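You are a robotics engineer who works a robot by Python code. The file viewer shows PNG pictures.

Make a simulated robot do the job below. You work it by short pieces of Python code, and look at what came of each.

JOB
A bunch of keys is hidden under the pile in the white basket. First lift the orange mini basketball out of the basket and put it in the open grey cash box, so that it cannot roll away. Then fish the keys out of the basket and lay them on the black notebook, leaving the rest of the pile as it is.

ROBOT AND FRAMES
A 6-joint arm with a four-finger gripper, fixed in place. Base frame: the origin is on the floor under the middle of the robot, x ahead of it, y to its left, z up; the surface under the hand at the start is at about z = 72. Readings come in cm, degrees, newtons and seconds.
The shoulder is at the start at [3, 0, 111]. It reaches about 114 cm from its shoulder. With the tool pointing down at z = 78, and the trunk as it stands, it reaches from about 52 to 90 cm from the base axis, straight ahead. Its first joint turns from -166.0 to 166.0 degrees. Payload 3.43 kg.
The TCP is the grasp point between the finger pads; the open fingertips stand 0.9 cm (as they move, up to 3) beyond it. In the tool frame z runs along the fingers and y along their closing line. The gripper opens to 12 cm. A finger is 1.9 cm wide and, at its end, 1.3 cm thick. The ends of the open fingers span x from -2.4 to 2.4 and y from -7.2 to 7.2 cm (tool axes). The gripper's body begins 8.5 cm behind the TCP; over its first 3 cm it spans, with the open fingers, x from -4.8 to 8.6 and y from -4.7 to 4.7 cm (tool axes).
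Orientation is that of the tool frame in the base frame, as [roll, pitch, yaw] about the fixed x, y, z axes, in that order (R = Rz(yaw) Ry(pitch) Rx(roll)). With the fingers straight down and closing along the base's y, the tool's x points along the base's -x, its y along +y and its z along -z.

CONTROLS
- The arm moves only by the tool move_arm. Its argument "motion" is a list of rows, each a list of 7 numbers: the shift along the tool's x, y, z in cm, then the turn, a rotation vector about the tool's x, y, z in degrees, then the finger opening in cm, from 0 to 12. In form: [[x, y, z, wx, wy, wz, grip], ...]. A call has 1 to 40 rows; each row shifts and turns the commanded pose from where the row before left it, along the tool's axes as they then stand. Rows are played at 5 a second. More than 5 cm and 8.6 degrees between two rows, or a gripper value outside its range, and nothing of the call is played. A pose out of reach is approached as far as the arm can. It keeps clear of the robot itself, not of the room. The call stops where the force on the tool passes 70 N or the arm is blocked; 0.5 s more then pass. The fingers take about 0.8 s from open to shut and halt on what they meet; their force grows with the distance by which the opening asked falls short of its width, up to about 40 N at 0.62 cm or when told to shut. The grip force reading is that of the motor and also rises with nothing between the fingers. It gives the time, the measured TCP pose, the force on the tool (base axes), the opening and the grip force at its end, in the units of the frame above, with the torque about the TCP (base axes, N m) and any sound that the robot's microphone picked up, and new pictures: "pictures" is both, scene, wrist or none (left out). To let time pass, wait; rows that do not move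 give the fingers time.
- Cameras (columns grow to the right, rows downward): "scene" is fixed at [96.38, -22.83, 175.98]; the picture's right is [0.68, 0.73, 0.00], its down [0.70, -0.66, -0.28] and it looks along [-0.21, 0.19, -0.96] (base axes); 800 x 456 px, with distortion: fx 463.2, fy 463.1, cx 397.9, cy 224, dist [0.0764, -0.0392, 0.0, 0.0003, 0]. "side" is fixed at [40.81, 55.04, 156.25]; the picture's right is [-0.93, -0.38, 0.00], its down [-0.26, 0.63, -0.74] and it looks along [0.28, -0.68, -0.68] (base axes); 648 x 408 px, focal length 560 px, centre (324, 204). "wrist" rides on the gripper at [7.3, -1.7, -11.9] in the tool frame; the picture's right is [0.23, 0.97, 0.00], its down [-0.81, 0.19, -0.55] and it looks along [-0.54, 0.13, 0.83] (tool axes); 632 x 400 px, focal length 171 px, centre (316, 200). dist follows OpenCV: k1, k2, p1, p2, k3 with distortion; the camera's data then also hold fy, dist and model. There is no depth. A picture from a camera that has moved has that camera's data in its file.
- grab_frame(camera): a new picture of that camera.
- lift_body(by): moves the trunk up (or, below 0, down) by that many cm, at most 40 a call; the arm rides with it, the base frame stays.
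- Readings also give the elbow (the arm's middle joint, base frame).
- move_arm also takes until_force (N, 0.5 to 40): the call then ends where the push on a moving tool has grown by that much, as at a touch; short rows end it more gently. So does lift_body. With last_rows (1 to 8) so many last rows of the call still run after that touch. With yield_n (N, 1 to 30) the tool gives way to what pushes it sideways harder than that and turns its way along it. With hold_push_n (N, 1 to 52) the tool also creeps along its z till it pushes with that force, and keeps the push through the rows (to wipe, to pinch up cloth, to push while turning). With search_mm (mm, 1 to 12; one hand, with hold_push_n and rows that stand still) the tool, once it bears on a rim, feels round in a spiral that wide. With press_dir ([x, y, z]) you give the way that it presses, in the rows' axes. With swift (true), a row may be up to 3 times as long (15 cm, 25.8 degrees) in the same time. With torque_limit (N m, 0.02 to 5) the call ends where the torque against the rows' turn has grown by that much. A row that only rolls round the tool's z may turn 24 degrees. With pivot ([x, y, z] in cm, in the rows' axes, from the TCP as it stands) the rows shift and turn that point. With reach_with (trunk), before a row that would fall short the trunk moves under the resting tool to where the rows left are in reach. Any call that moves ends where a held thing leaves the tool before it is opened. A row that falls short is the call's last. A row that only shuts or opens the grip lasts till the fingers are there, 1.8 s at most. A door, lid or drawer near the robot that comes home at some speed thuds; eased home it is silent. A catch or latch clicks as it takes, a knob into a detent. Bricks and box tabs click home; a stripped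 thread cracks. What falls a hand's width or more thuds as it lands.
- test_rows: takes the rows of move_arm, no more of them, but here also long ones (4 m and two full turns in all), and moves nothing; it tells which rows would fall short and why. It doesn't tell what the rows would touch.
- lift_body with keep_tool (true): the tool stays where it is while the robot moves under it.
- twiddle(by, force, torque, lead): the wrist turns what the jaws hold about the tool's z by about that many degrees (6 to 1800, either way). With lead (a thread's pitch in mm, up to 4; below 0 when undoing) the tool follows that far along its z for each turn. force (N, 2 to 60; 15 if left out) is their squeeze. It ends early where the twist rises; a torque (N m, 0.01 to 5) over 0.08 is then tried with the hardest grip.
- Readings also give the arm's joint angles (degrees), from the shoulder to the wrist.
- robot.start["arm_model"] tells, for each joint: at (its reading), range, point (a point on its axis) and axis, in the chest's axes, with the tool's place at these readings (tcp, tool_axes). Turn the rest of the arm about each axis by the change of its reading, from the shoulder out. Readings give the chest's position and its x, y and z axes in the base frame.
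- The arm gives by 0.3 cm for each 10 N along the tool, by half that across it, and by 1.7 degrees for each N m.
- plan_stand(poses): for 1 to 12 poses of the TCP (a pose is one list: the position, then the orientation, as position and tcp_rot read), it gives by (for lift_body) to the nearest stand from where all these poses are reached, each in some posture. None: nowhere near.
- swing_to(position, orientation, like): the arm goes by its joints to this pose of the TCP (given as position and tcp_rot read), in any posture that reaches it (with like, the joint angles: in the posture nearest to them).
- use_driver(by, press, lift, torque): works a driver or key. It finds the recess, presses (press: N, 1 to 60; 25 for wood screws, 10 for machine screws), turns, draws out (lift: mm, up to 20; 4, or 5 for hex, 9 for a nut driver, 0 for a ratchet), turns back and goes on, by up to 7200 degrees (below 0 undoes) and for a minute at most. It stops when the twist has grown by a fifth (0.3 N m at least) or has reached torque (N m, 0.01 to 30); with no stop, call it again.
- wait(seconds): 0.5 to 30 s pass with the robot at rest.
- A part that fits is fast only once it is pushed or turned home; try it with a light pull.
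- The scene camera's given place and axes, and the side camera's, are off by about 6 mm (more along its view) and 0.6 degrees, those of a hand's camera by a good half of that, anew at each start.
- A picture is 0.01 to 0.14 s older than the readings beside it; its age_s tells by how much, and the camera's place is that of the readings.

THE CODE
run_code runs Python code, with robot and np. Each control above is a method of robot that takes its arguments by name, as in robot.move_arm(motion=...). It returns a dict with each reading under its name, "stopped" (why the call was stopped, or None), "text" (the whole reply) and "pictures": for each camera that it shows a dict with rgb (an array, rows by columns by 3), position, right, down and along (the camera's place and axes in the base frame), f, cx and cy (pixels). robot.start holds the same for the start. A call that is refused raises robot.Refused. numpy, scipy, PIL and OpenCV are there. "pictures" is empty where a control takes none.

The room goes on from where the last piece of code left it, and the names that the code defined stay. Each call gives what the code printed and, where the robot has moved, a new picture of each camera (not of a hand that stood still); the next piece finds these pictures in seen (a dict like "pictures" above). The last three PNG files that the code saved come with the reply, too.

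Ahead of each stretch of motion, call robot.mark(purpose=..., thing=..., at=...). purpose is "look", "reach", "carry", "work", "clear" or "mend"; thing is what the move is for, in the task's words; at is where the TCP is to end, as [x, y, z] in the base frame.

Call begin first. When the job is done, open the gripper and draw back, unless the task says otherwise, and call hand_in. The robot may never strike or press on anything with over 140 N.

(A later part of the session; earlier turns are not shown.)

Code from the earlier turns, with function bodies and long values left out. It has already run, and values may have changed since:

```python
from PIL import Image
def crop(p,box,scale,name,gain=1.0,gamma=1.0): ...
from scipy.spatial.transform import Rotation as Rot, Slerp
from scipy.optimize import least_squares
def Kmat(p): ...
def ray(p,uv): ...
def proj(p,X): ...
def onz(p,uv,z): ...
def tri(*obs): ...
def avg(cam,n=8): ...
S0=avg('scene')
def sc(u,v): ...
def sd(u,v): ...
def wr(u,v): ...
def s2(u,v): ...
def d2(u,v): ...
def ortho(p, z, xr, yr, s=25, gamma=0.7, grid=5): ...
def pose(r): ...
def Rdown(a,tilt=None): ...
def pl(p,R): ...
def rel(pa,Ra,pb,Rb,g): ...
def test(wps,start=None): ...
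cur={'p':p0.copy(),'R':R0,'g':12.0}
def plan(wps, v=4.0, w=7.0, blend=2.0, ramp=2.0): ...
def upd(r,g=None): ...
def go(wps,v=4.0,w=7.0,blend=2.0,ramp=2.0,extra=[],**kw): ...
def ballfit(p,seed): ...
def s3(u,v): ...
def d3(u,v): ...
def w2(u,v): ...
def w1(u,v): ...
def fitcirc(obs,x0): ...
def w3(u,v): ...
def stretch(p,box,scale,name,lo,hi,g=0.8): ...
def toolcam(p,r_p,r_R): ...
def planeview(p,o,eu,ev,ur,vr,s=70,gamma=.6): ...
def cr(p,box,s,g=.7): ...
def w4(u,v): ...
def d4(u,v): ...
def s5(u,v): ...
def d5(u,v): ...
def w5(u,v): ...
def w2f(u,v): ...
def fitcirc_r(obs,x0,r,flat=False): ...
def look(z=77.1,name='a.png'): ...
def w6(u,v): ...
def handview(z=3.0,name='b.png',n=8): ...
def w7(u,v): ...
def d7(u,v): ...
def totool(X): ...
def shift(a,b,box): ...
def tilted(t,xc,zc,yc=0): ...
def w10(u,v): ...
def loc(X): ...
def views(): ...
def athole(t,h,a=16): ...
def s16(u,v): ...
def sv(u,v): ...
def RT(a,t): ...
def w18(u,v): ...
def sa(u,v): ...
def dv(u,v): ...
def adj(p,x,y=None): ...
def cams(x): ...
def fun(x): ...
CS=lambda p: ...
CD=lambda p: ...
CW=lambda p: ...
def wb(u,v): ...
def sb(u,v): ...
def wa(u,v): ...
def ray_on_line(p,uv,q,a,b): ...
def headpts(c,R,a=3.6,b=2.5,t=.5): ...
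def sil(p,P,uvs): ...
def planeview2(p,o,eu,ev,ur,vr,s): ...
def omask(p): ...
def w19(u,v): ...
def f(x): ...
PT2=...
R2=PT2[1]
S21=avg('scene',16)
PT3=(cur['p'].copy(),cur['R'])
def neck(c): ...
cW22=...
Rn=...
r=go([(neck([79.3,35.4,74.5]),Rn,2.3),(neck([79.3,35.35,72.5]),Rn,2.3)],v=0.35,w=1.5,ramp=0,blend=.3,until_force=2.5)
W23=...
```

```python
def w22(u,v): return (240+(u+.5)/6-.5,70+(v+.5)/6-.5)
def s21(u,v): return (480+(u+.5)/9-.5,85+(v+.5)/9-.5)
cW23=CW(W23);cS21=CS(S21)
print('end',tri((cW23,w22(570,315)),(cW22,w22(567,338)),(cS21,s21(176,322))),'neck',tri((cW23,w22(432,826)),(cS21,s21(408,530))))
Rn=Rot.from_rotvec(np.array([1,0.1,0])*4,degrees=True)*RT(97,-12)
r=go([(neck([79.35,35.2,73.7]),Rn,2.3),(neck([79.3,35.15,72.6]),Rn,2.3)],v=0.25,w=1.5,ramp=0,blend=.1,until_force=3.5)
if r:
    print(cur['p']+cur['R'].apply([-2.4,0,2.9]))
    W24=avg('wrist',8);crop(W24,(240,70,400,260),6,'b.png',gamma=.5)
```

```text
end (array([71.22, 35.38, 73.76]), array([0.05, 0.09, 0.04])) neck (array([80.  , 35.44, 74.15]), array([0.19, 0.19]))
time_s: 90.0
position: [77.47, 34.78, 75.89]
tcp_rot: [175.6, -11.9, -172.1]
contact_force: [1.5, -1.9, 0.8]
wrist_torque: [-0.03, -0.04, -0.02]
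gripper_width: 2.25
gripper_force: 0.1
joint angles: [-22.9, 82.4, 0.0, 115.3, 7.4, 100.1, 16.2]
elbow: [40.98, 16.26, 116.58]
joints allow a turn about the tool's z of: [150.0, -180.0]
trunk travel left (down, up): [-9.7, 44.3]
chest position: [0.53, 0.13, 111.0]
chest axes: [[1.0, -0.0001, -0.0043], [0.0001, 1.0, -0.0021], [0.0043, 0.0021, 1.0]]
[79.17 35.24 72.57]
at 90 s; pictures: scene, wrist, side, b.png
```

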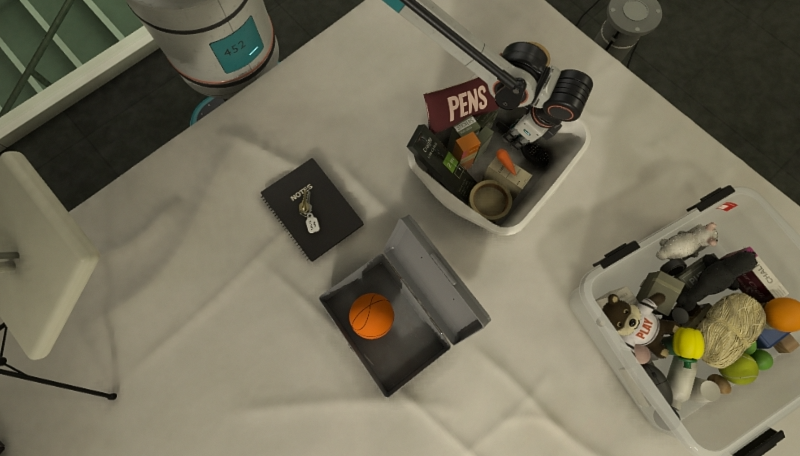

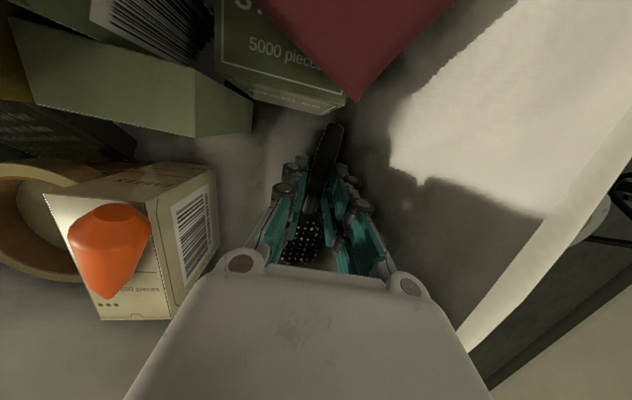

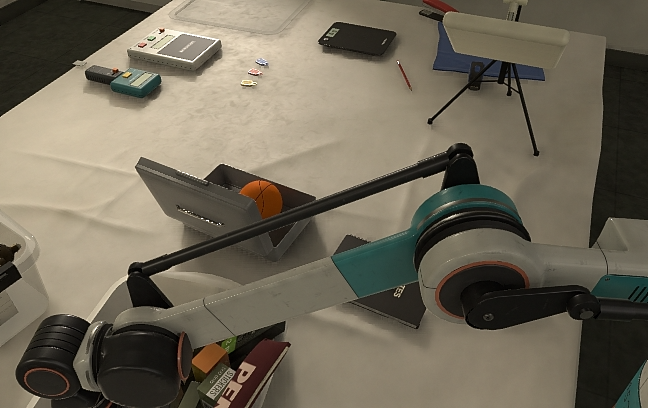

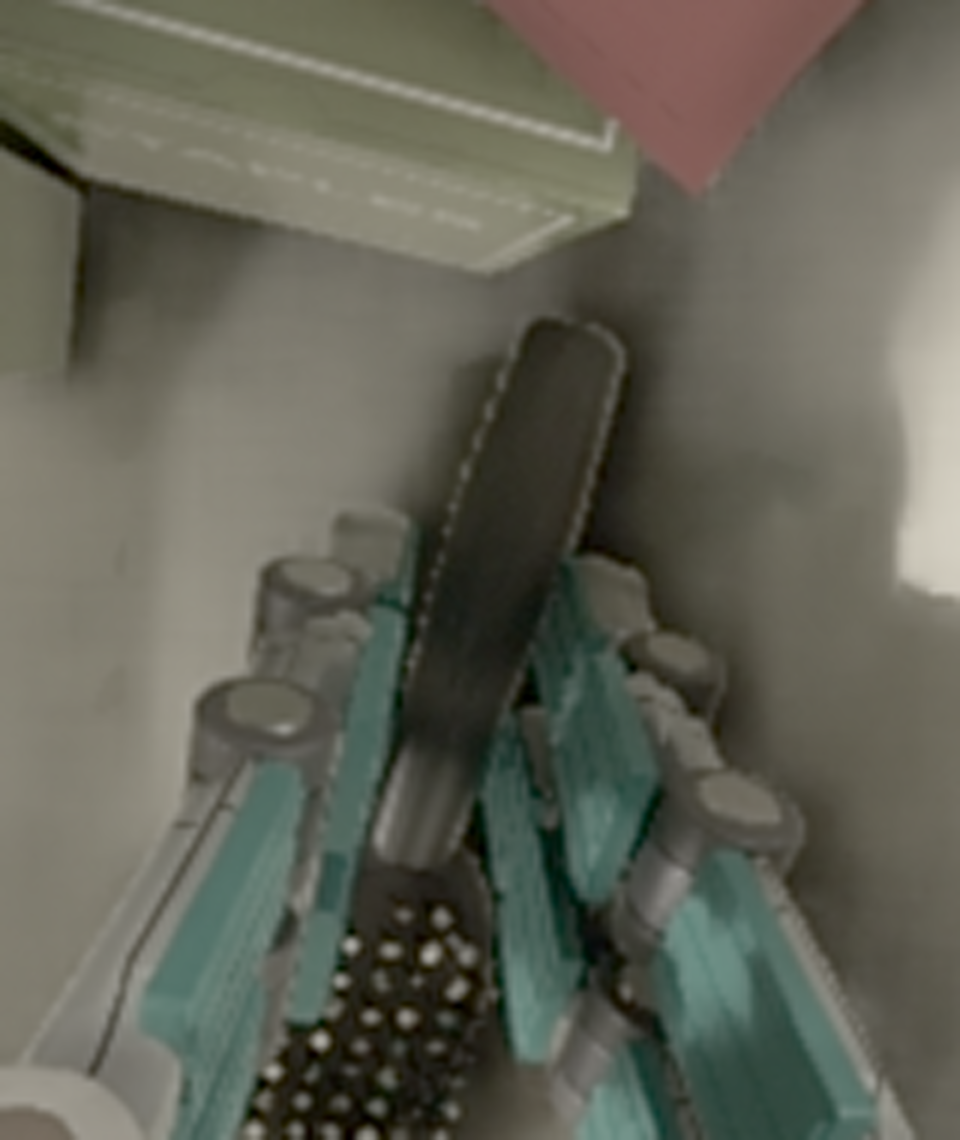

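```python
r=robot.move_arm(motion=[[0,0,0,0,0,0,1.1]]);upd(r,1.1)
Rb=cur['R'];pb=cur['p'].copy()
if r['gripper_force']>10:
    r=go([(pb+[0,-0.8,1.5],Rb,1.1),(pb+[0.8,-1.0,5],Rb,1.1)],v=1.2,ramp=1,blend=.5)
W25=avg('wrist',8);crop(W25,(220,70,420,280),5,'b.png',gamma=.5)
S25=avg('scene',8);crop(S25,(480,85,590,195),9,'a.png',gamma=.5)
```

```text
time_s: 91.0
position: [77.37, 34.93, 75.98]
tcp_rot: [175.8, -12.0, -172.4]
contact_force: [0.0, -0.9, 0.5]
mean force: [0.6, -1.65, 0.24]
wrist_torque: [-0.05, 0.0, -0.08]
gripper_width: 1.8
gripper_force: 25.0
joint angles: [-23.0, 82.4, 0.0, 115.3, 7.4, 100.1, 16.4]
elbow: [40.89, 16.14, 116.6]
joints allow a turn about the tool's z of: [150.0, -180.0]
trunk travel left (down, up): [-9.7, 44.3]
chest position: [0.53, 0.14, 111.0]
chest axes: [[1.0, 0.0, -0.0044], [0.0, 1.0, -0.0022], [0.0044, 0.0022, 1.0]]
time_s: 92.5
position: [78.25, 34.02, 80.9]
tcp_rot: [175.8, -12.1, -172.4]
contact_force: [0.2, 0.0, -1.4]
wrist_torque: [0.0, 0.01, 0.02]
gripper_width: 1.77
gripper_force: 40.1
joint angles: [-22.2, 78.5, 0.0, 111.7, 7.2, 100.3, 15.6]
elbow: [40.86, 15.35, 119.25]
joints allow a turn about the tool's z of: [150.0, -180.0]
trunk travel left (down, up): [-9.7, 44.3]
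chest position: [0.54, 0.15, 111.0]
chest axes: [[1.0, 0.0, -0.0044], [0.0, 1.0, -0.0023], [0.0044, 0.0023, 1.0]]
at 93 s; pictures: scene, wrist, side, b.png, a.png
```

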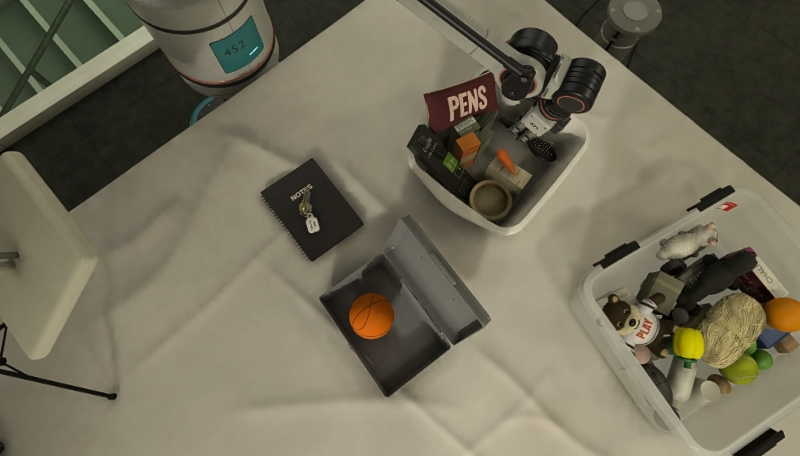

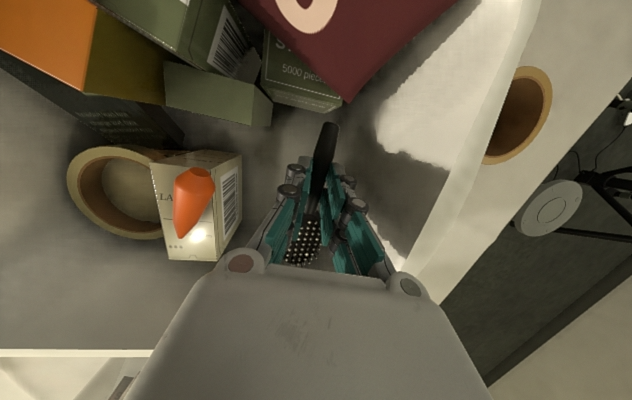

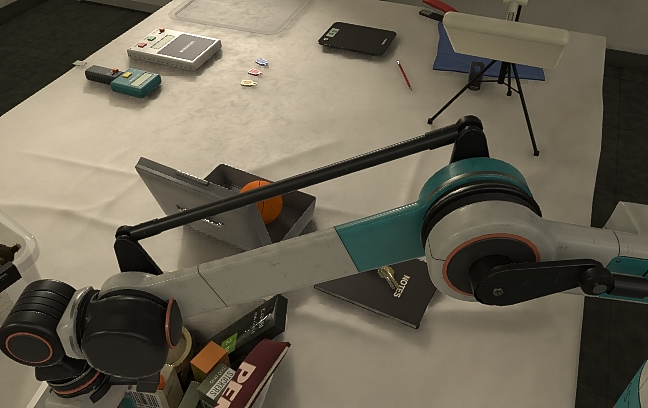

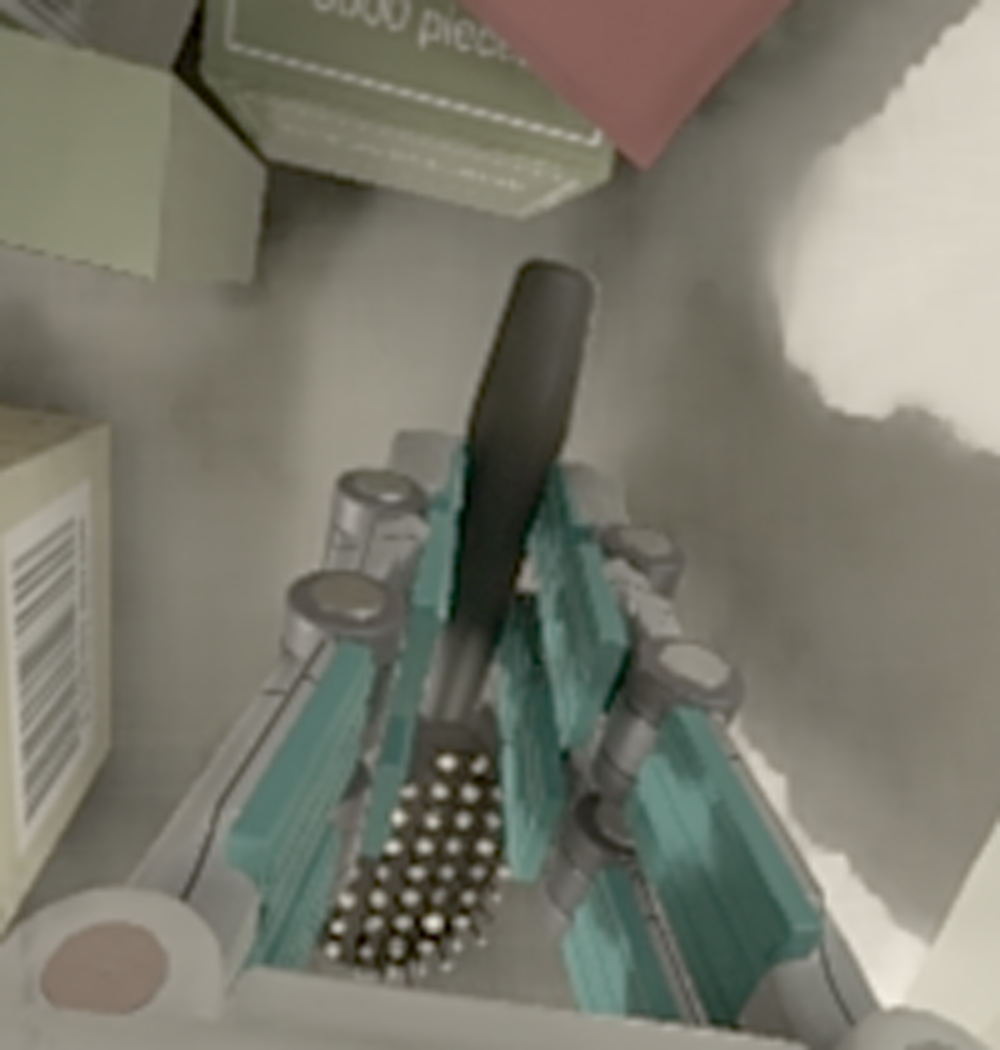

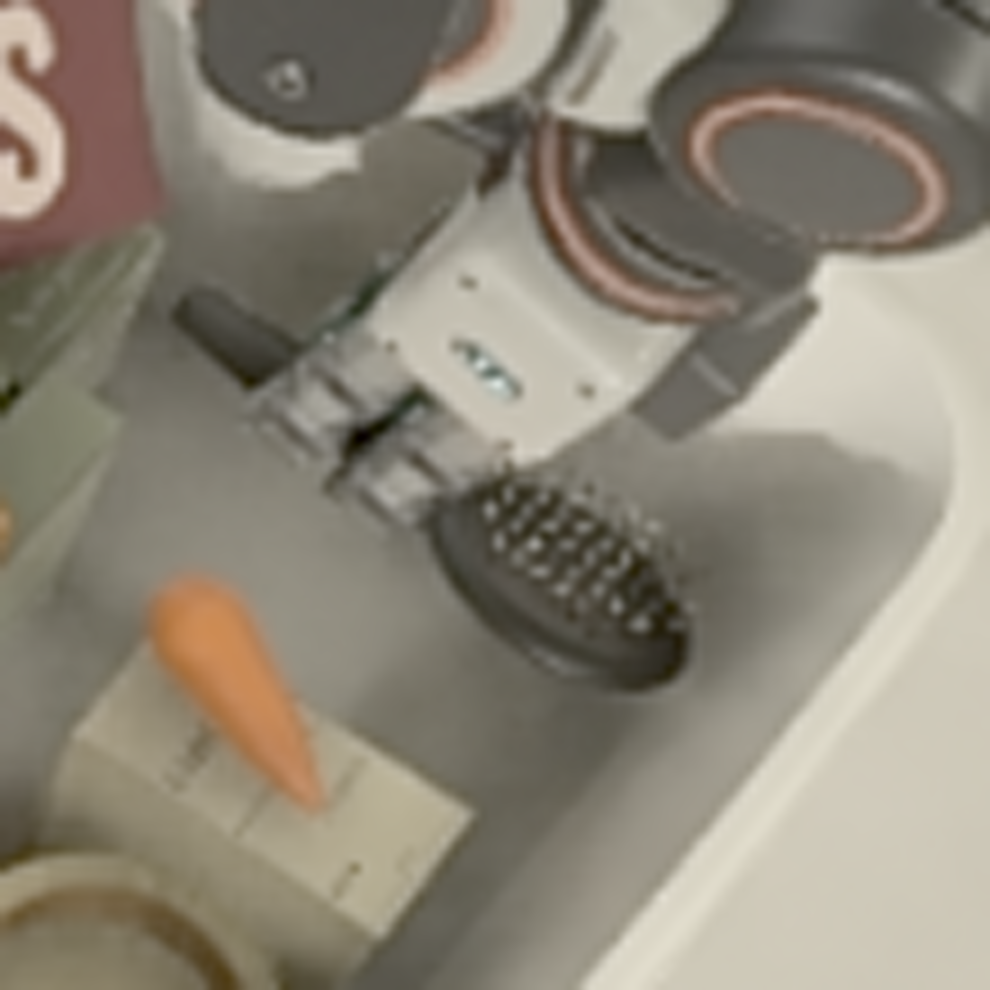

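```python
def Rz(a): return Rot.from_rotvec([0,0,a],degrees=True)
Rb2=Rot.from_rotvec(np.array([.99,.12,0])*7,degrees=True)*Rb
robot.mark(purpose='mend',thing='hairbrush from the pile',at=[53,37,75.8])
r=go([([78.4,33.8,90],Rb,1.1),([74,35,96.5],Rz(18)*Rb,1.1),([56,37.5,96],Rz(82)*Rb2,1.1),([53,37,89],Rz(89)*Rb2,1.1),([53,37,78.3],Rz(89)*Rb2,1.1)],v=3.2,w=7.5,ramp=2,blend=1.5)
if r and r['stopped'] is None:
    r=go([([53,37,74.8],Rz(89)*Rb2,1.1)],v=0.35,ramp=0,until_force=2.5)
W26=avg('wrist',6);crop(W26,(220,70,420,280),5,'b.png',gamma=.5)
```

```text
time_s: 97.4
position: [53.02, 36.68, 78.28]
tcp_rot: [168.6, -11.8, -81.7]
contact_force: [-0.2, -0.7, -1.5]
wrist_torque: [-0.04, 0.01, -0.03]
gripper_width: 1.77
gripper_force: 40.0
joint angles: [-38.1, 58.4, 0.0, 143.6, -4.6, 105.6, -59.6]
elbow: [30.9, 21.7, 132.7]
joints allow a turn about the tool's z of: [230.0, -110.0]
trunk travel left (down, up): [-9.7, 44.3]
chest position: [0.4, 0.33, 110.97]
chest axes: [[1.0, 0.0, -0.0031], [0.0, 1.0, -0.0027], [0.0031, 0.0027, 1.0]]
time_s: 99.8
position: [52.87, 37.03, 75.62]
tcp_rot: [168.6, -11.8, -81.7]
contact_force: [0.2, 0.3, -0.3]
wrist_torque: [0.0, 0.0, 0.03]
gripper_width: 1.77
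gripper_force: 40.2
joint angles: [-38.3, 61.5, 0.0, 145.3, -4.6, 105.6, -59.5]
elbow: [31.55, 22.77, 130.99]
joints allow a turn about the tool's z of: [230.0, -110.0]
trunk travel left (down, up): [-9.7, 44.3]
chest position: [0.4, 0.34, 110.97]
chest axes: [[1.0, 0.0, -0.0032], [0.0, 1.0, -0.0028], [0.0032, 0.0028, 1.0]]
stopped in row 10: the force on the tool changed by as much as was asked; the commanded pose now lies on the row's line, as far along as the tool got
at 100 s; pictures: scene, wrist, side, b.png
```

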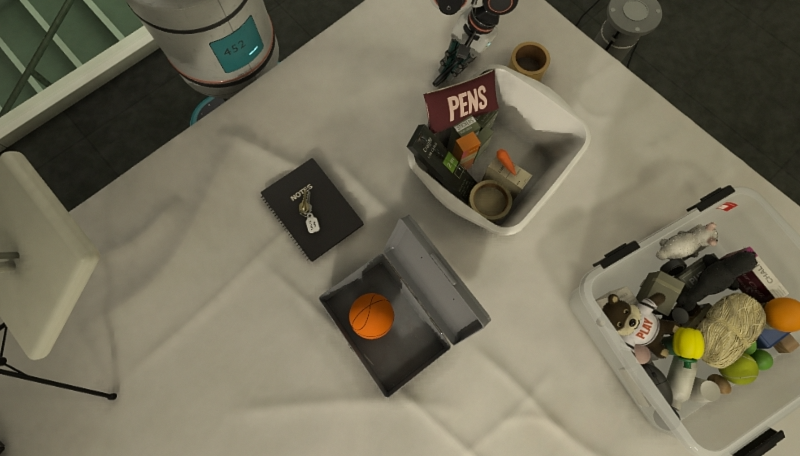

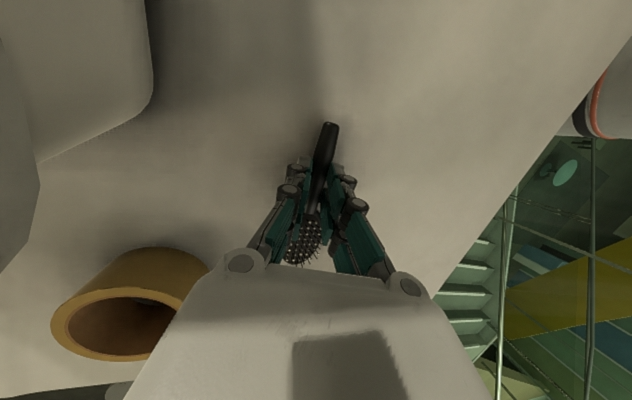

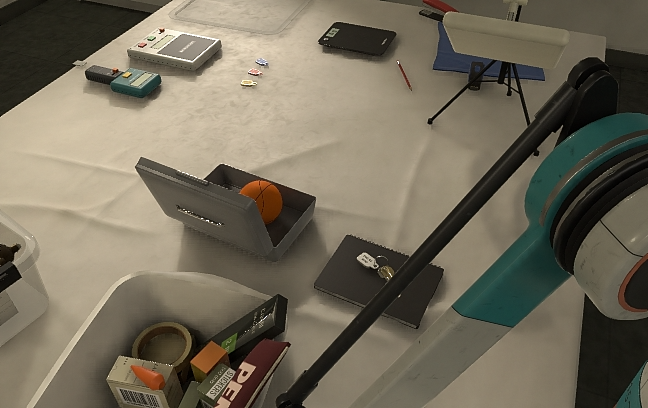

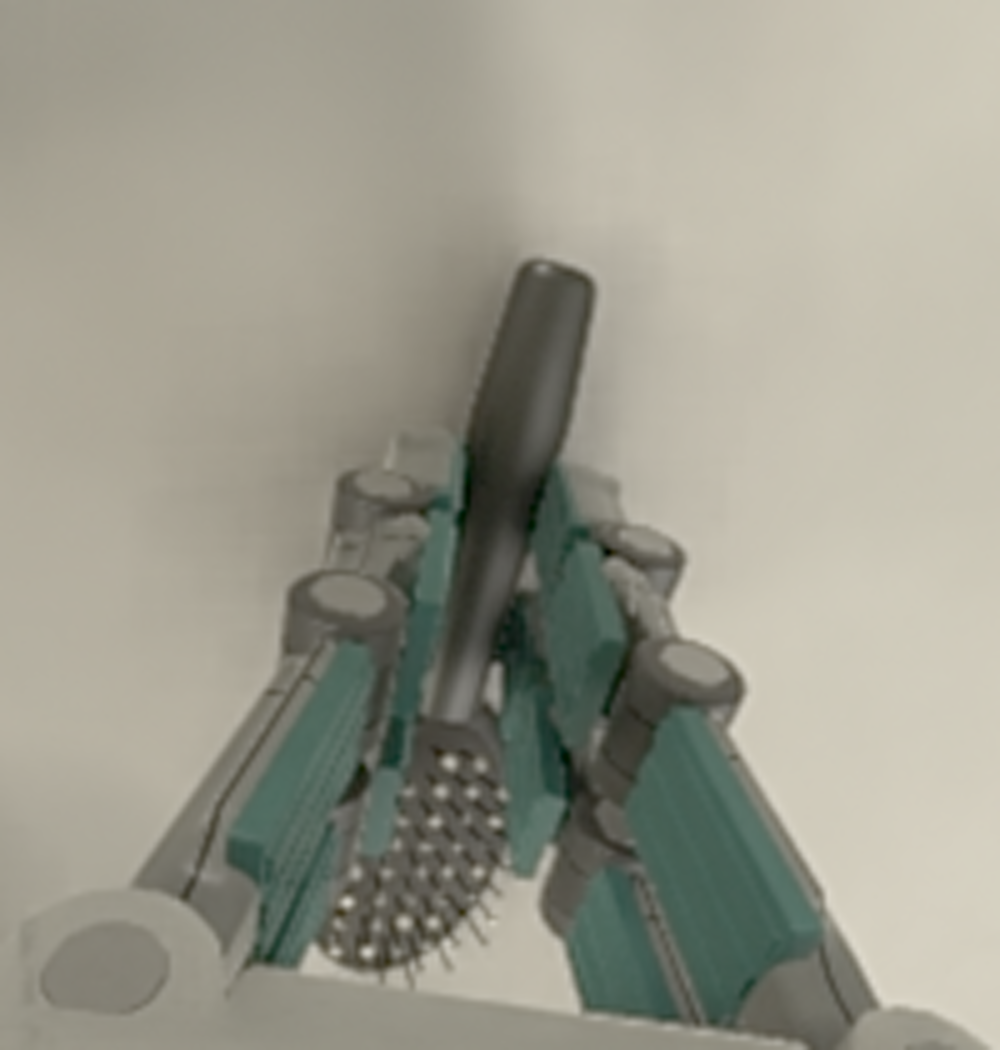

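```python
r=robot.move_arm(motion=[[0,0,-0.1,0,0,0,2.4],[0,0,0,0,0,0,3.3]]);upd(r,3.3)
robot.mark(purpose='mend',thing='tape roll from the pile',at=[float(v) for v in PT3[0]])
r=go([([53.6,37.6,81],cur['R'],3.3),([55.5,45,85],RT(130,-4),3.5),([64,51.5,85.5],Rdown(50),3.7),(PT3[0]+[0,0,6.5],PT3[1],3.7),(PT3[0]+[0,0,3.6],PT3[1],3.7)],v=2.6,w=8.4,ramp=1,blend=1.0)
if r:
    W27=avg('wrist',6);cW27=CW(W27);S27=avg('scene',12)
    Image.fromarray(ortho(cW27,76.6,(56,76),(43,61),s=40,gamma=.6,grid=2)).save('a.png')
    Image.fromarray(ortho(CS(S27),72.8,(43,63),(26,52),s=36,gamma=.6,grid=2)).save('b.png')
```

```text
time_s: 100.4
position: [52.98, 36.95, 75.81]
tcp_rot: [168.5, -11.9, -81.6]
contact_force: [0.2, 0.7, 0.6]
wrist_torque: [0.03, -0.01, 0.02]
gripper_width: 3.28
gripper_force: 0.0
joint angles: [-38.2, 61.4, 0.0, 145.2, -4.6, 105.6, -59.6]
elbow: [31.55, 22.77, 130.99]
joints allow a turn about the tool's z of: [230.0, -110.0]
trunk travel left (down, up): [-9.7, 44.3]
chest position: [0.39, 0.33, 110.97]
chest axes: [[1.0, 0.0, -0.0031], [0.0, 1.0, -0.0027], [0.0031, 0.0027, 1.0]]
time_s: 106.3
position: [69.26, 52.02, 80.82]
tcp_rot: [179.8, -0.3, 93.1]
contact_force: [-1.0, 0.4, 0.0]
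wrist_torque: [0.0, -0.02, 0.01]
gripper_width: 3.57
gripper_force: 0.1
joint angles: [-38.1, 72.3, 0.0, 117.9, 0.1, 89.4, 124.9]
elbow: [34.4, 24.54, 123.96]
joints allow a turn about the tool's z of: [40.0, -290.0]
trunk travel left (down, up): [-9.7, 44.3]
chest position: [0.27, 0.4, 110.96]
chest axes: [[1.0, 0.0, -0.0038], [0.0, 1.0, -0.0033], [0.0038, 0.0033, 1.0]]
at 106 s; pictures: scene, wrist, side, a.png, b.png
```

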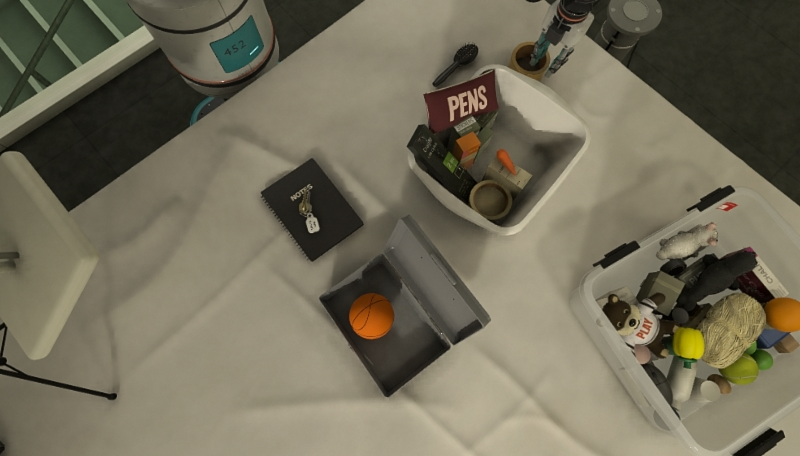

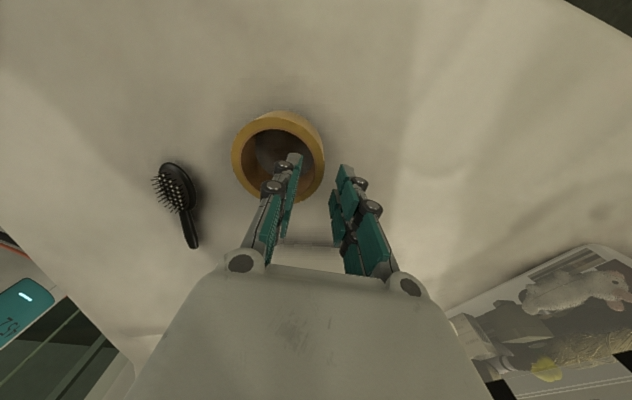

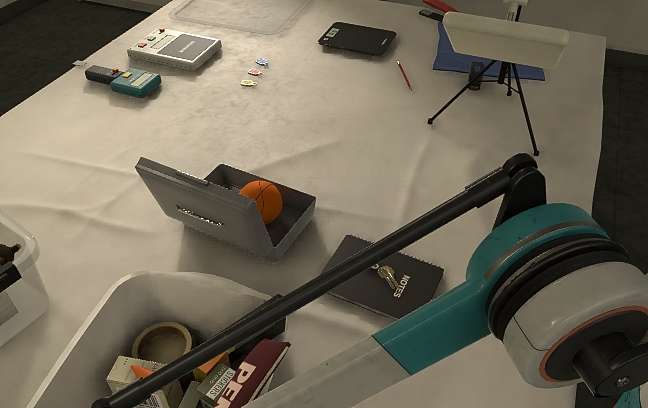

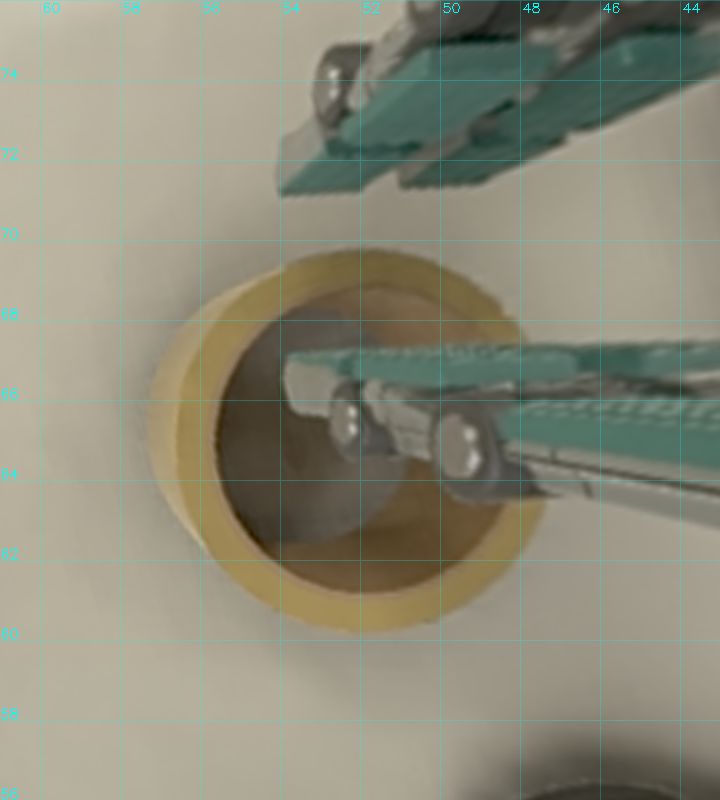

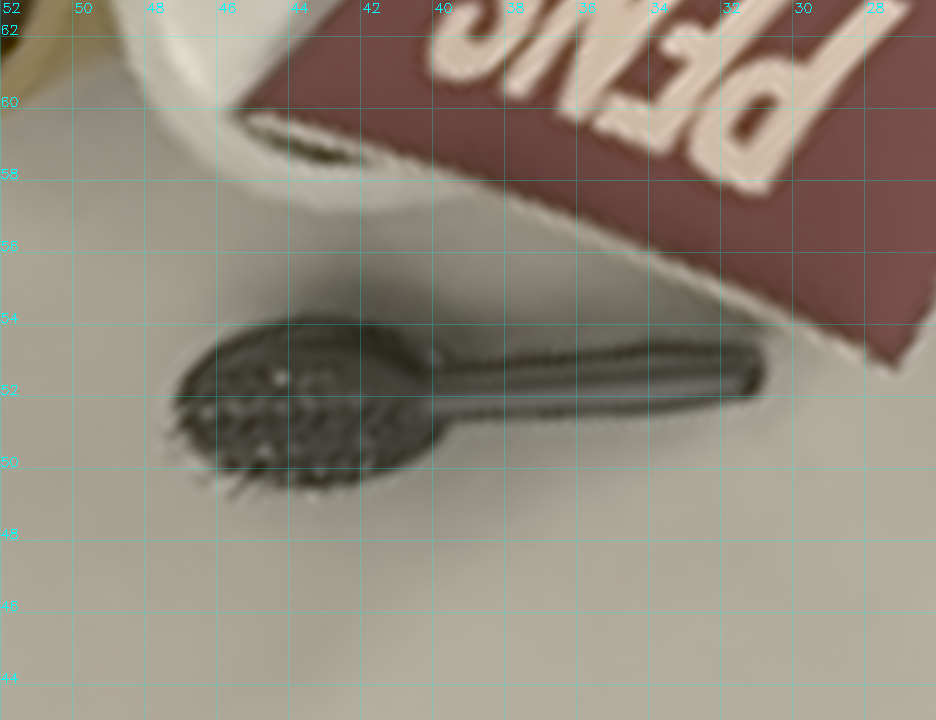

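```python
r=go([([68.92,52.07,77.35],PT3[1],3.5)],v=1.2,ramp=1)
if r and np.linalg.norm(r['contact_force'])<3:
    r=robot.move_arm(motion=[[0,0,0,0,0,0,1.3]]);upd(r,1.3)
    if r['gripper_force']>12:
        robot.mark(purpose='mend',thing='tape roll from the pile',at=[82.85,30.8,77.8])
        r=go([([69.3,51.8,93],R2,1.3),([76,43,95.5],R2,1.3),([82.5,33.2,93],R2,1.3),([82.9,32.7,87],R2,1.3)],v=3,ramp=3,blend=1.5)
        if r and r['stopped'] is None:
            r=go([([82.9,32.6,80.6],R2,1.3)],v=1.6,ramp=1)
W28=avg('wrist',6);crop(W28,(190,40,420,280),4,'b.png',gamma=.5)
```

```text
time_s: 107.4
position: [68.82, 52.09, 77.29]
tcp_rot: [179.8, -0.3, 93.1]
contact_force: [0.1, -0.2, -0.1]
wrist_torque: [0.0, 0.02, -0.02]
gripper_width: 3.57
gripper_force: 0.1
joint angles: [-38.3, 75.2, 0.0, 120.5, 0.1, 89.4, 125.1]
elbow: [34.68, 25.03, 121.65]
joints allow a turn about the tool's z of: [40.0, -290.0]
trunk travel left (down, up): [-9.7, 44.3]
chest position: [0.27, 0.4, 110.96]
chest axes: [[1.0, 0.0, -0.0037], [0.0, 1.0, -0.0033], [0.0037, 0.0033, 1.0]]
time_s: 108.7
position: [68.86, 52.11, 77.27]
tcp_rot: [179.9, -0.2, 93.2]
contact_force: [-0.4, -0.2, -0.9]
mean force: [-0.31, 0.11, 0.07]
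wrist_torque: [0.01, 0.0, 0.0]
gripper_width: 1.8
gripper_force: 23.3
joint angles: [-38.3, 75.4, 0.0, 120.3, 0.0, 89.5, 125.1]
elbow: [34.56, 24.71, 121.78]
joints allow a turn about the tool's z of: [40.0, -290.0]
trunk travel left (down, up): [-9.7, 44.3]
chest position: [0.26, 0.4, 110.96]
chest axes: [[1.0, 0.0, -0.0037], [0.0, 1.0, -0.0032], [0.0037, 0.0032, 1.0]]
time_s: 113.1
position: [82.99, 32.78, 87.03]
tcp_rot: [179.8, -0.2, 93.1]
contact_force: [-0.8, 0.5, -0.5]
wrist_torque: [0.02, -0.02, 0.02]
gripper_width: 1.8
gripper_force: 23.6
joint angles: [-22.2, 71.4, 0.0, 108.8, 0.1, 89.5, 109.0]
elbow: [39.34, 14.95, 124.18]
joints allow a turn about the tool's z of: [60.0, -280.0]
trunk travel left (down, up): [-9.7, 44.3]
chest position: [0.46, 0.18, 111.0]
chest axes: [[1.0, -0.0001, -0.0044], [0.0001, 1.0, -0.0023], [0.0044, 0.0023, 1.0]]
time_s: 114.9
position: [83.02, 32.55, 80.61]
tcp_rot: [179.8, 0.1, 93.8]
contact_force: [-0.5, -0.4, 0.0]
wrist_torque: [0.04, -0.01, -0.02]
gripper_width: 1.8
gripper_force: 23.3
joint angles: [-22.1, 76.5, 0.0, 113.5, 0.0, 89.5, 108.4]
elbow: [40.52, 15.23, 120.63]
joints allow a turn about the tool's z of: [60.0, -280.0]
trunk travel left (down, up): [-9.7, 44.3]
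chest position: [0.47, 0.18, 111.0]
chest axes: [[1.0, 0.0, -0.0045], [0.0, 1.0, -0.0023], [0.0045, 0.0023, 1.0]]
at 115 s; pictures: scene, wrist, side, b.png
```

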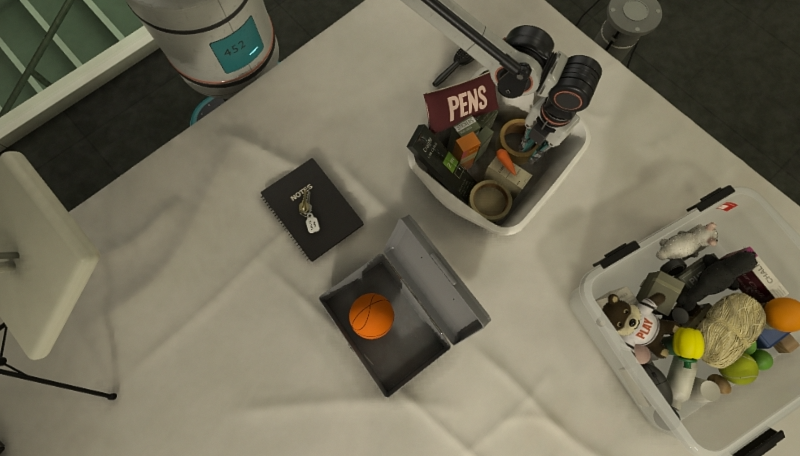

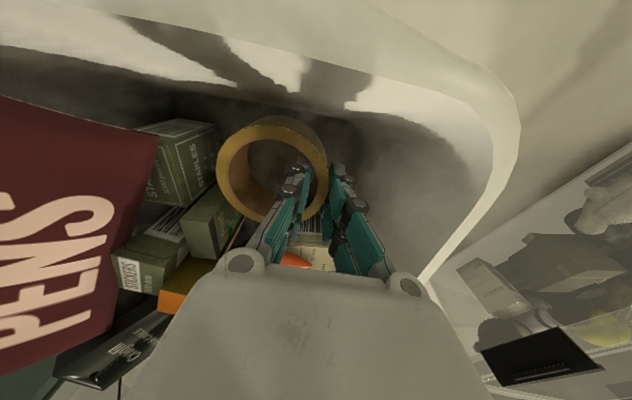

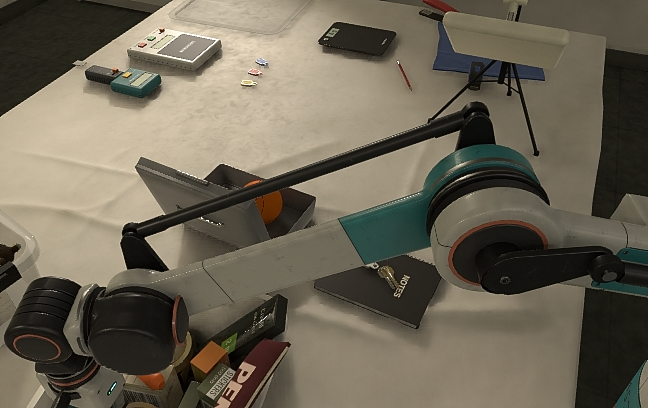

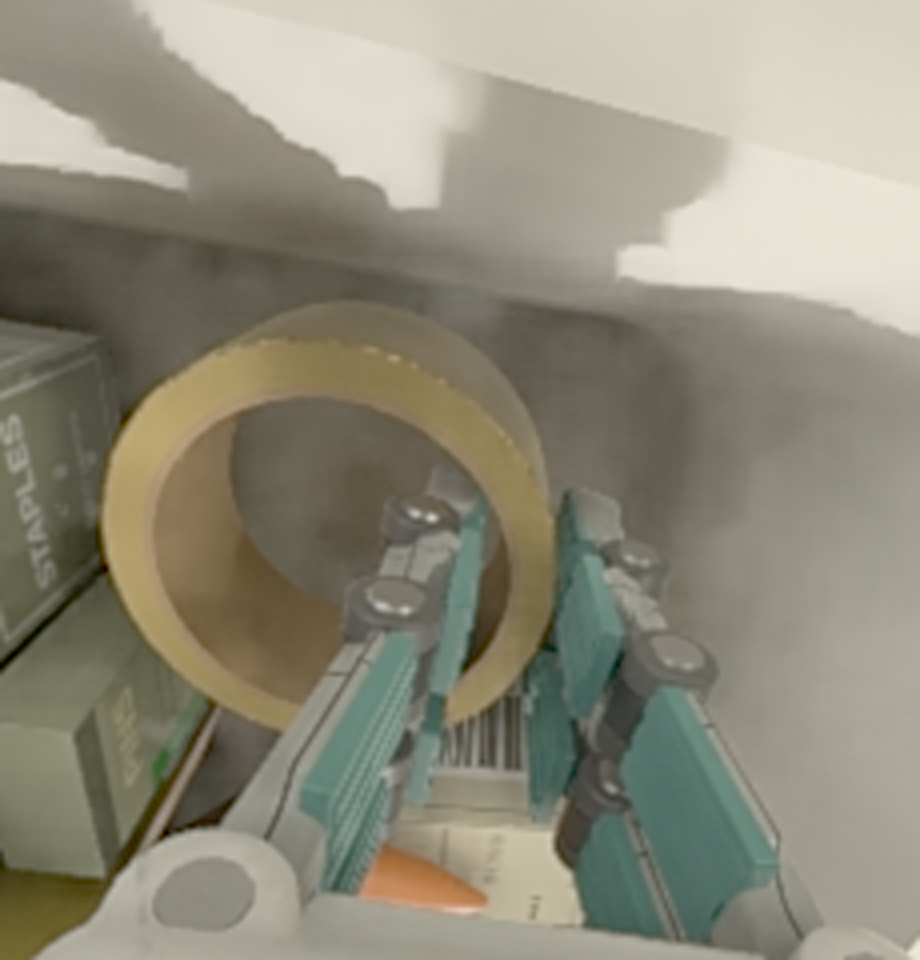

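```python
r=go([([82.9,31.0,78.8],R2,1.3),([82.85,30.9,77.0],R2,1.3)],v=0.4,ramp=0,blend=.3,until_force=3)
W29=avg('wrist',6);cW29=CW(W29)
Image.fromarray(np.hstack([ortho(cW29,z,(66,90),(24,42),s=36,gamma=.5,grid=2) for z in (72.3,77)])).save('a.png')
cS0=CS(S0)
def sb0(u,v): return (480+(u+.5)/10-.5,75+(v+.5)/10-.5)
o,dt=ray(cS0,sb0(578,186));_,dn=ray(cS0,sb0(335,590));n=np.cross(dt,dn)
for zt in (86.5,87,87.4,87.8):
    T=onz(cS0,sb0(578,186),zt)
    F=least_squares(lambda q:[(np.r_[q,72.5]-o)@n*50,np.linalg.norm(np.r_[q,72.5]-T)-16.0],[77,33]).x
    print(T,F,np.degrees(np.arcsin((zt-72.5)/16)))
print('brush',[tri((CS(S27),a),(cW27,b)) for a,b in (((433.5,84),(195,247)),((474,44.5),(165.5,162)))])
```

```text
time_s: 117.6
position: [82.69, 30.9, 77.75]
tcp_rot: [-180.0, 0.2, 93.3]
contact_force: [0.6, 0.0, 1.3]
wrist_torque: [0.03, -0.06, -0.01]
gripper_width: 1.8
gripper_force: 23.4
joint angles: [-21.2, 77.9, 0.0, 116.6, -0.1, 89.8, 107.8]
elbow: [40.45, 15.01, 119.6]
joints allow a turn about the tool's z of: [60.0, -280.0]
trunk travel left (down, up): [-9.7, 44.3]
chest position: [0.46, 0.17, 111.0]
chest axes: [[1.0, 0.0, -0.0044], [0.0, 1.0, -0.0021], [0.0044, 0.0021, 1.0]]
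stopped in row 11: the force on the tool changed by as much as was asked; the commanded pose now lies on the row's line, as far along as the tool got
[75.43 39.07 86.5 ] [77.13 31.51] 61.04497562814016
[75.54 38.72 87.  ] [76.95 32.11] 64.99216676531488
[75.64 38.45 87.4 ] [76.77 32.73] 68.63051303142863
[75.73 38.17 87.8 ] [76.53 33.56] 72.98927281527426
brush [(array([52.69, 31.  , 72.79]), array([0.2, 0.2])), (array([51.11, 46.94, 72.93]), array([0.1, 0.1]))]
at 118 s; pictures: scene, wrist, side, a.png
```

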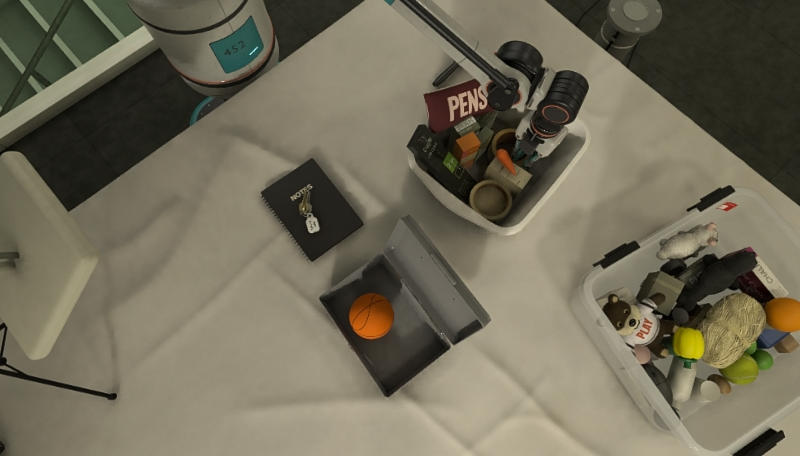

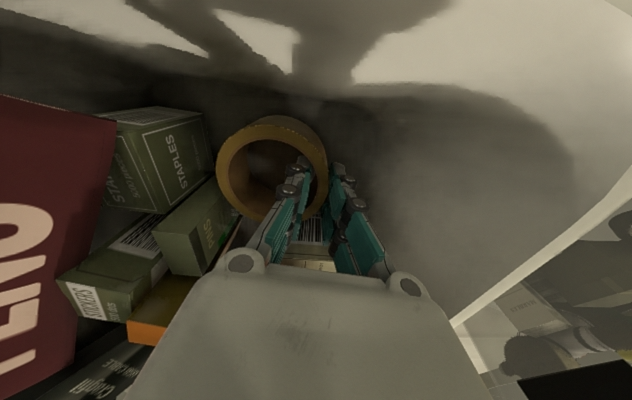

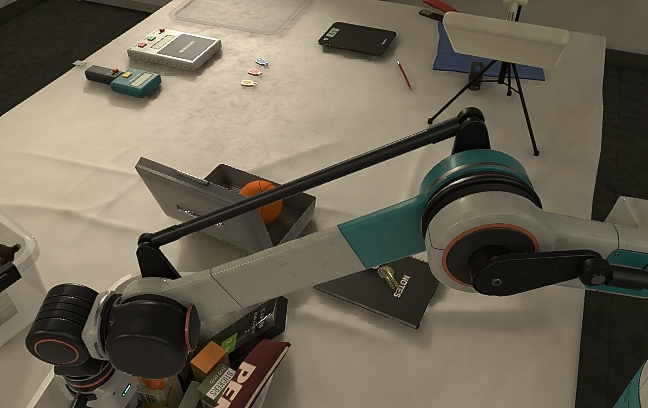

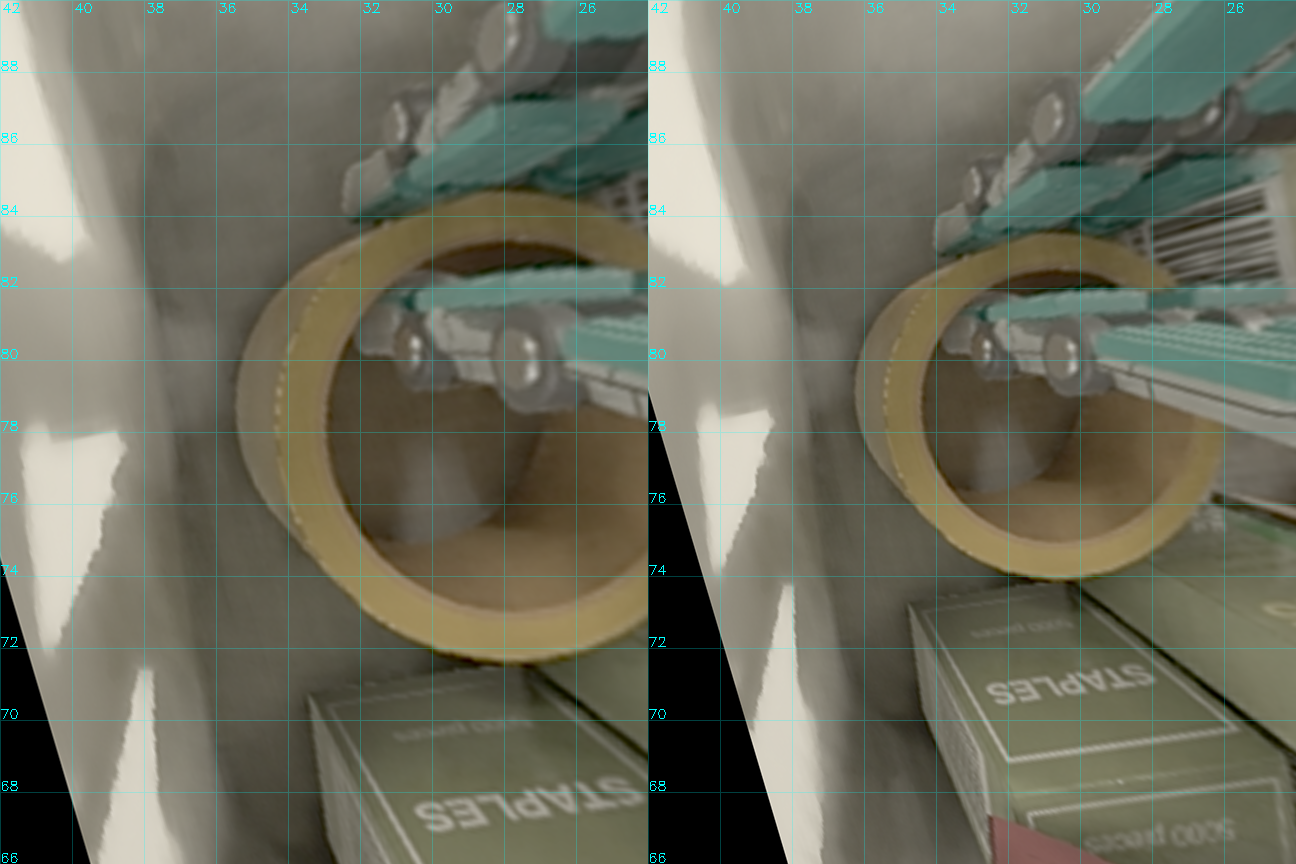

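```python
Rh=RT(184,-42)
def corner(c,R): return np.array(c,float)-R.apply([-2.4,0,2.95])
robot.mark(purpose='mend',thing='hairbrush from the pile',at=[float(v) for v in corner([51.8,43.5,72.2],Rh)])
r=robot.move_arm(motion=[[0,0,0,0,0,0,3.2]]);upd(r,3.2)
r=go([(cur['p']+[0,0,7],cur['R'],3.2),([81,32,93],Rdown(22),3.4),([64,42,95.5],RT(105,-12),6.6),(corner([52.5,43.5,87],RT(170,-34)),RT(170,-34),6.6),(corner([51.8,43.5,77],Rh),Rh,6.6)],v=3.2,w=8.3,ramp=1.5,blend=1.5)
if r:
    W30=avg('wrist',8);cW30=CW(W30);S30=avg('scene',8)
    Image.fromarray(ortho(cW30,73.0,(44,60),(28,50),s=45,gamma=.55,grid=1)).save('a.png')
    crop(W30,(220,90,420,290),5,'b.png',gamma=.5)
```

```text
time_s: 118.4
position: [82.64, 30.93, 77.72]
tcp_rot: [-179.9, 0.2, 93.3]
contact_force: [0.0, 0.5, 0.2]
mean force: [0.05, -0.01, 0.13]
wrist_torque: [-0.01, -0.02, -0.03]
gripper_width: 3.25
gripper_force: 0.0
joint angles: [-21.2, 77.9, 0.0, 116.5, -0.2, 89.9, 107.9]
elbow: [40.45, 15.01, 119.6]
joints allow a turn about the tool's z of: [60.0, -280.0]
trunk travel left (down, up): [-9.7, 44.3]
chest position: [0.46, 0.17, 111.0]
chest axes: [[1.0, 0.0, -0.0044], [0.0, 1.0, -0.0022], [0.0044, 0.0022, 1.0]]
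NOT RUN would fall short: row 24 (row 24: joint 5 at its end (1 is at the shoulder); short by 0.6 cm and 4.0 degrees; no clear posture reaches the last pose from here; it does with the tool turned by [1.0, -11.0, 10.0] degrees about the base axes; with reach_with the robot looks for a place from which the rows are in reach)
at 118 s; pictures: scene, wrist, side
```

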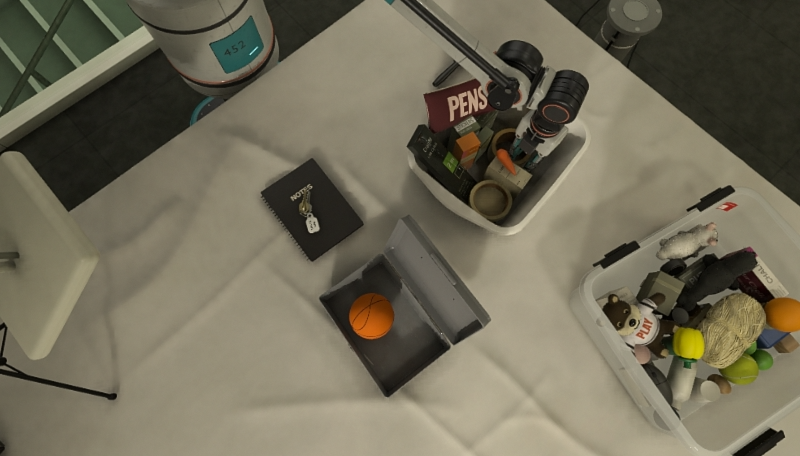

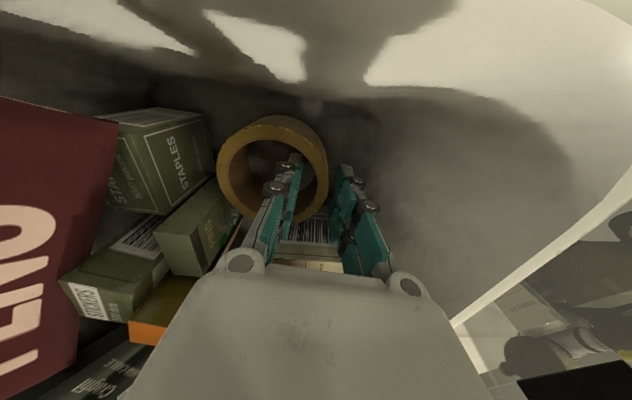

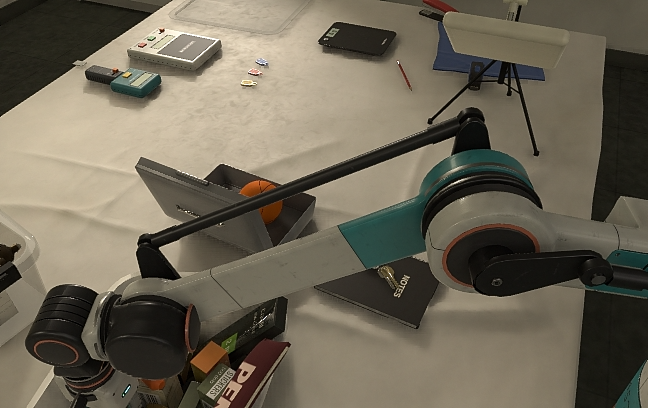

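```python
for ph in (35,34,33,32,30,28):
    Rh=RT(184,-ph)
    wps=[(cur['p']+[0,0,7],cur['R'],3.2),([81,32,93],Rdown(22),3.4),([64,42,95.5],RT(105,-10),6.6),(corner([52.5,43.5,87],RT(172,-26)),RT(172,-26),6.6),(corner([51.8,43.5,77],Rh),Rh,6.6)]
    tx=test([(w[0],w[1]) for w in wps]+[(corner([51.8,43.5,72],Rh),Rh)],(cur['p'],cur['R']));print(ph,tx[:60])
    if 'every' in tx:break
r=go(wps,v=3.2,w=8.3,ramp=1.5,blend=1.5)
if r:
    W30=avg('wrist',8);cW30=CW(W30);S30=avg('scene',8)
    Image.fromarray(ortho(cW30,73.0,(44,60),(28,50),s=45,gamma=.55,grid=1)).save('a.png')
    crop(W30,(220,90,420,290),5,'b.png',gamma=.5)
```

```text
35 every row is in reach
time_s: 124.5
position: [51.9, 43.11, 80.87]
tcp_rot: [-179.7, -35.0, -86.4]
contact_force: [-0.1, -0.3, -0.7]
wrist_torque: [0.06, 0.0, 0.02]
gripper_width: 6.68
gripper_force: 0.0
joint angles: [-50.1, 64.5, 0.0, 136.5, -25.9, 114.1, -49.2]
elbow: [27.03, 28.86, 129.09]
joints allow a turn about the tool's z of: [220.0, -120.0]
trunk travel left (down, up): [-9.7, 44.3]
chest position: [0.29, 0.48, 110.83]
chest axes: [[1.0, 0.0, -0.0029], [0.0, 1.0, -0.0033], [0.0029, 0.0033, 1.0]]
at 124 s; pictures: scene, wrist, side, a.png, b.png
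```

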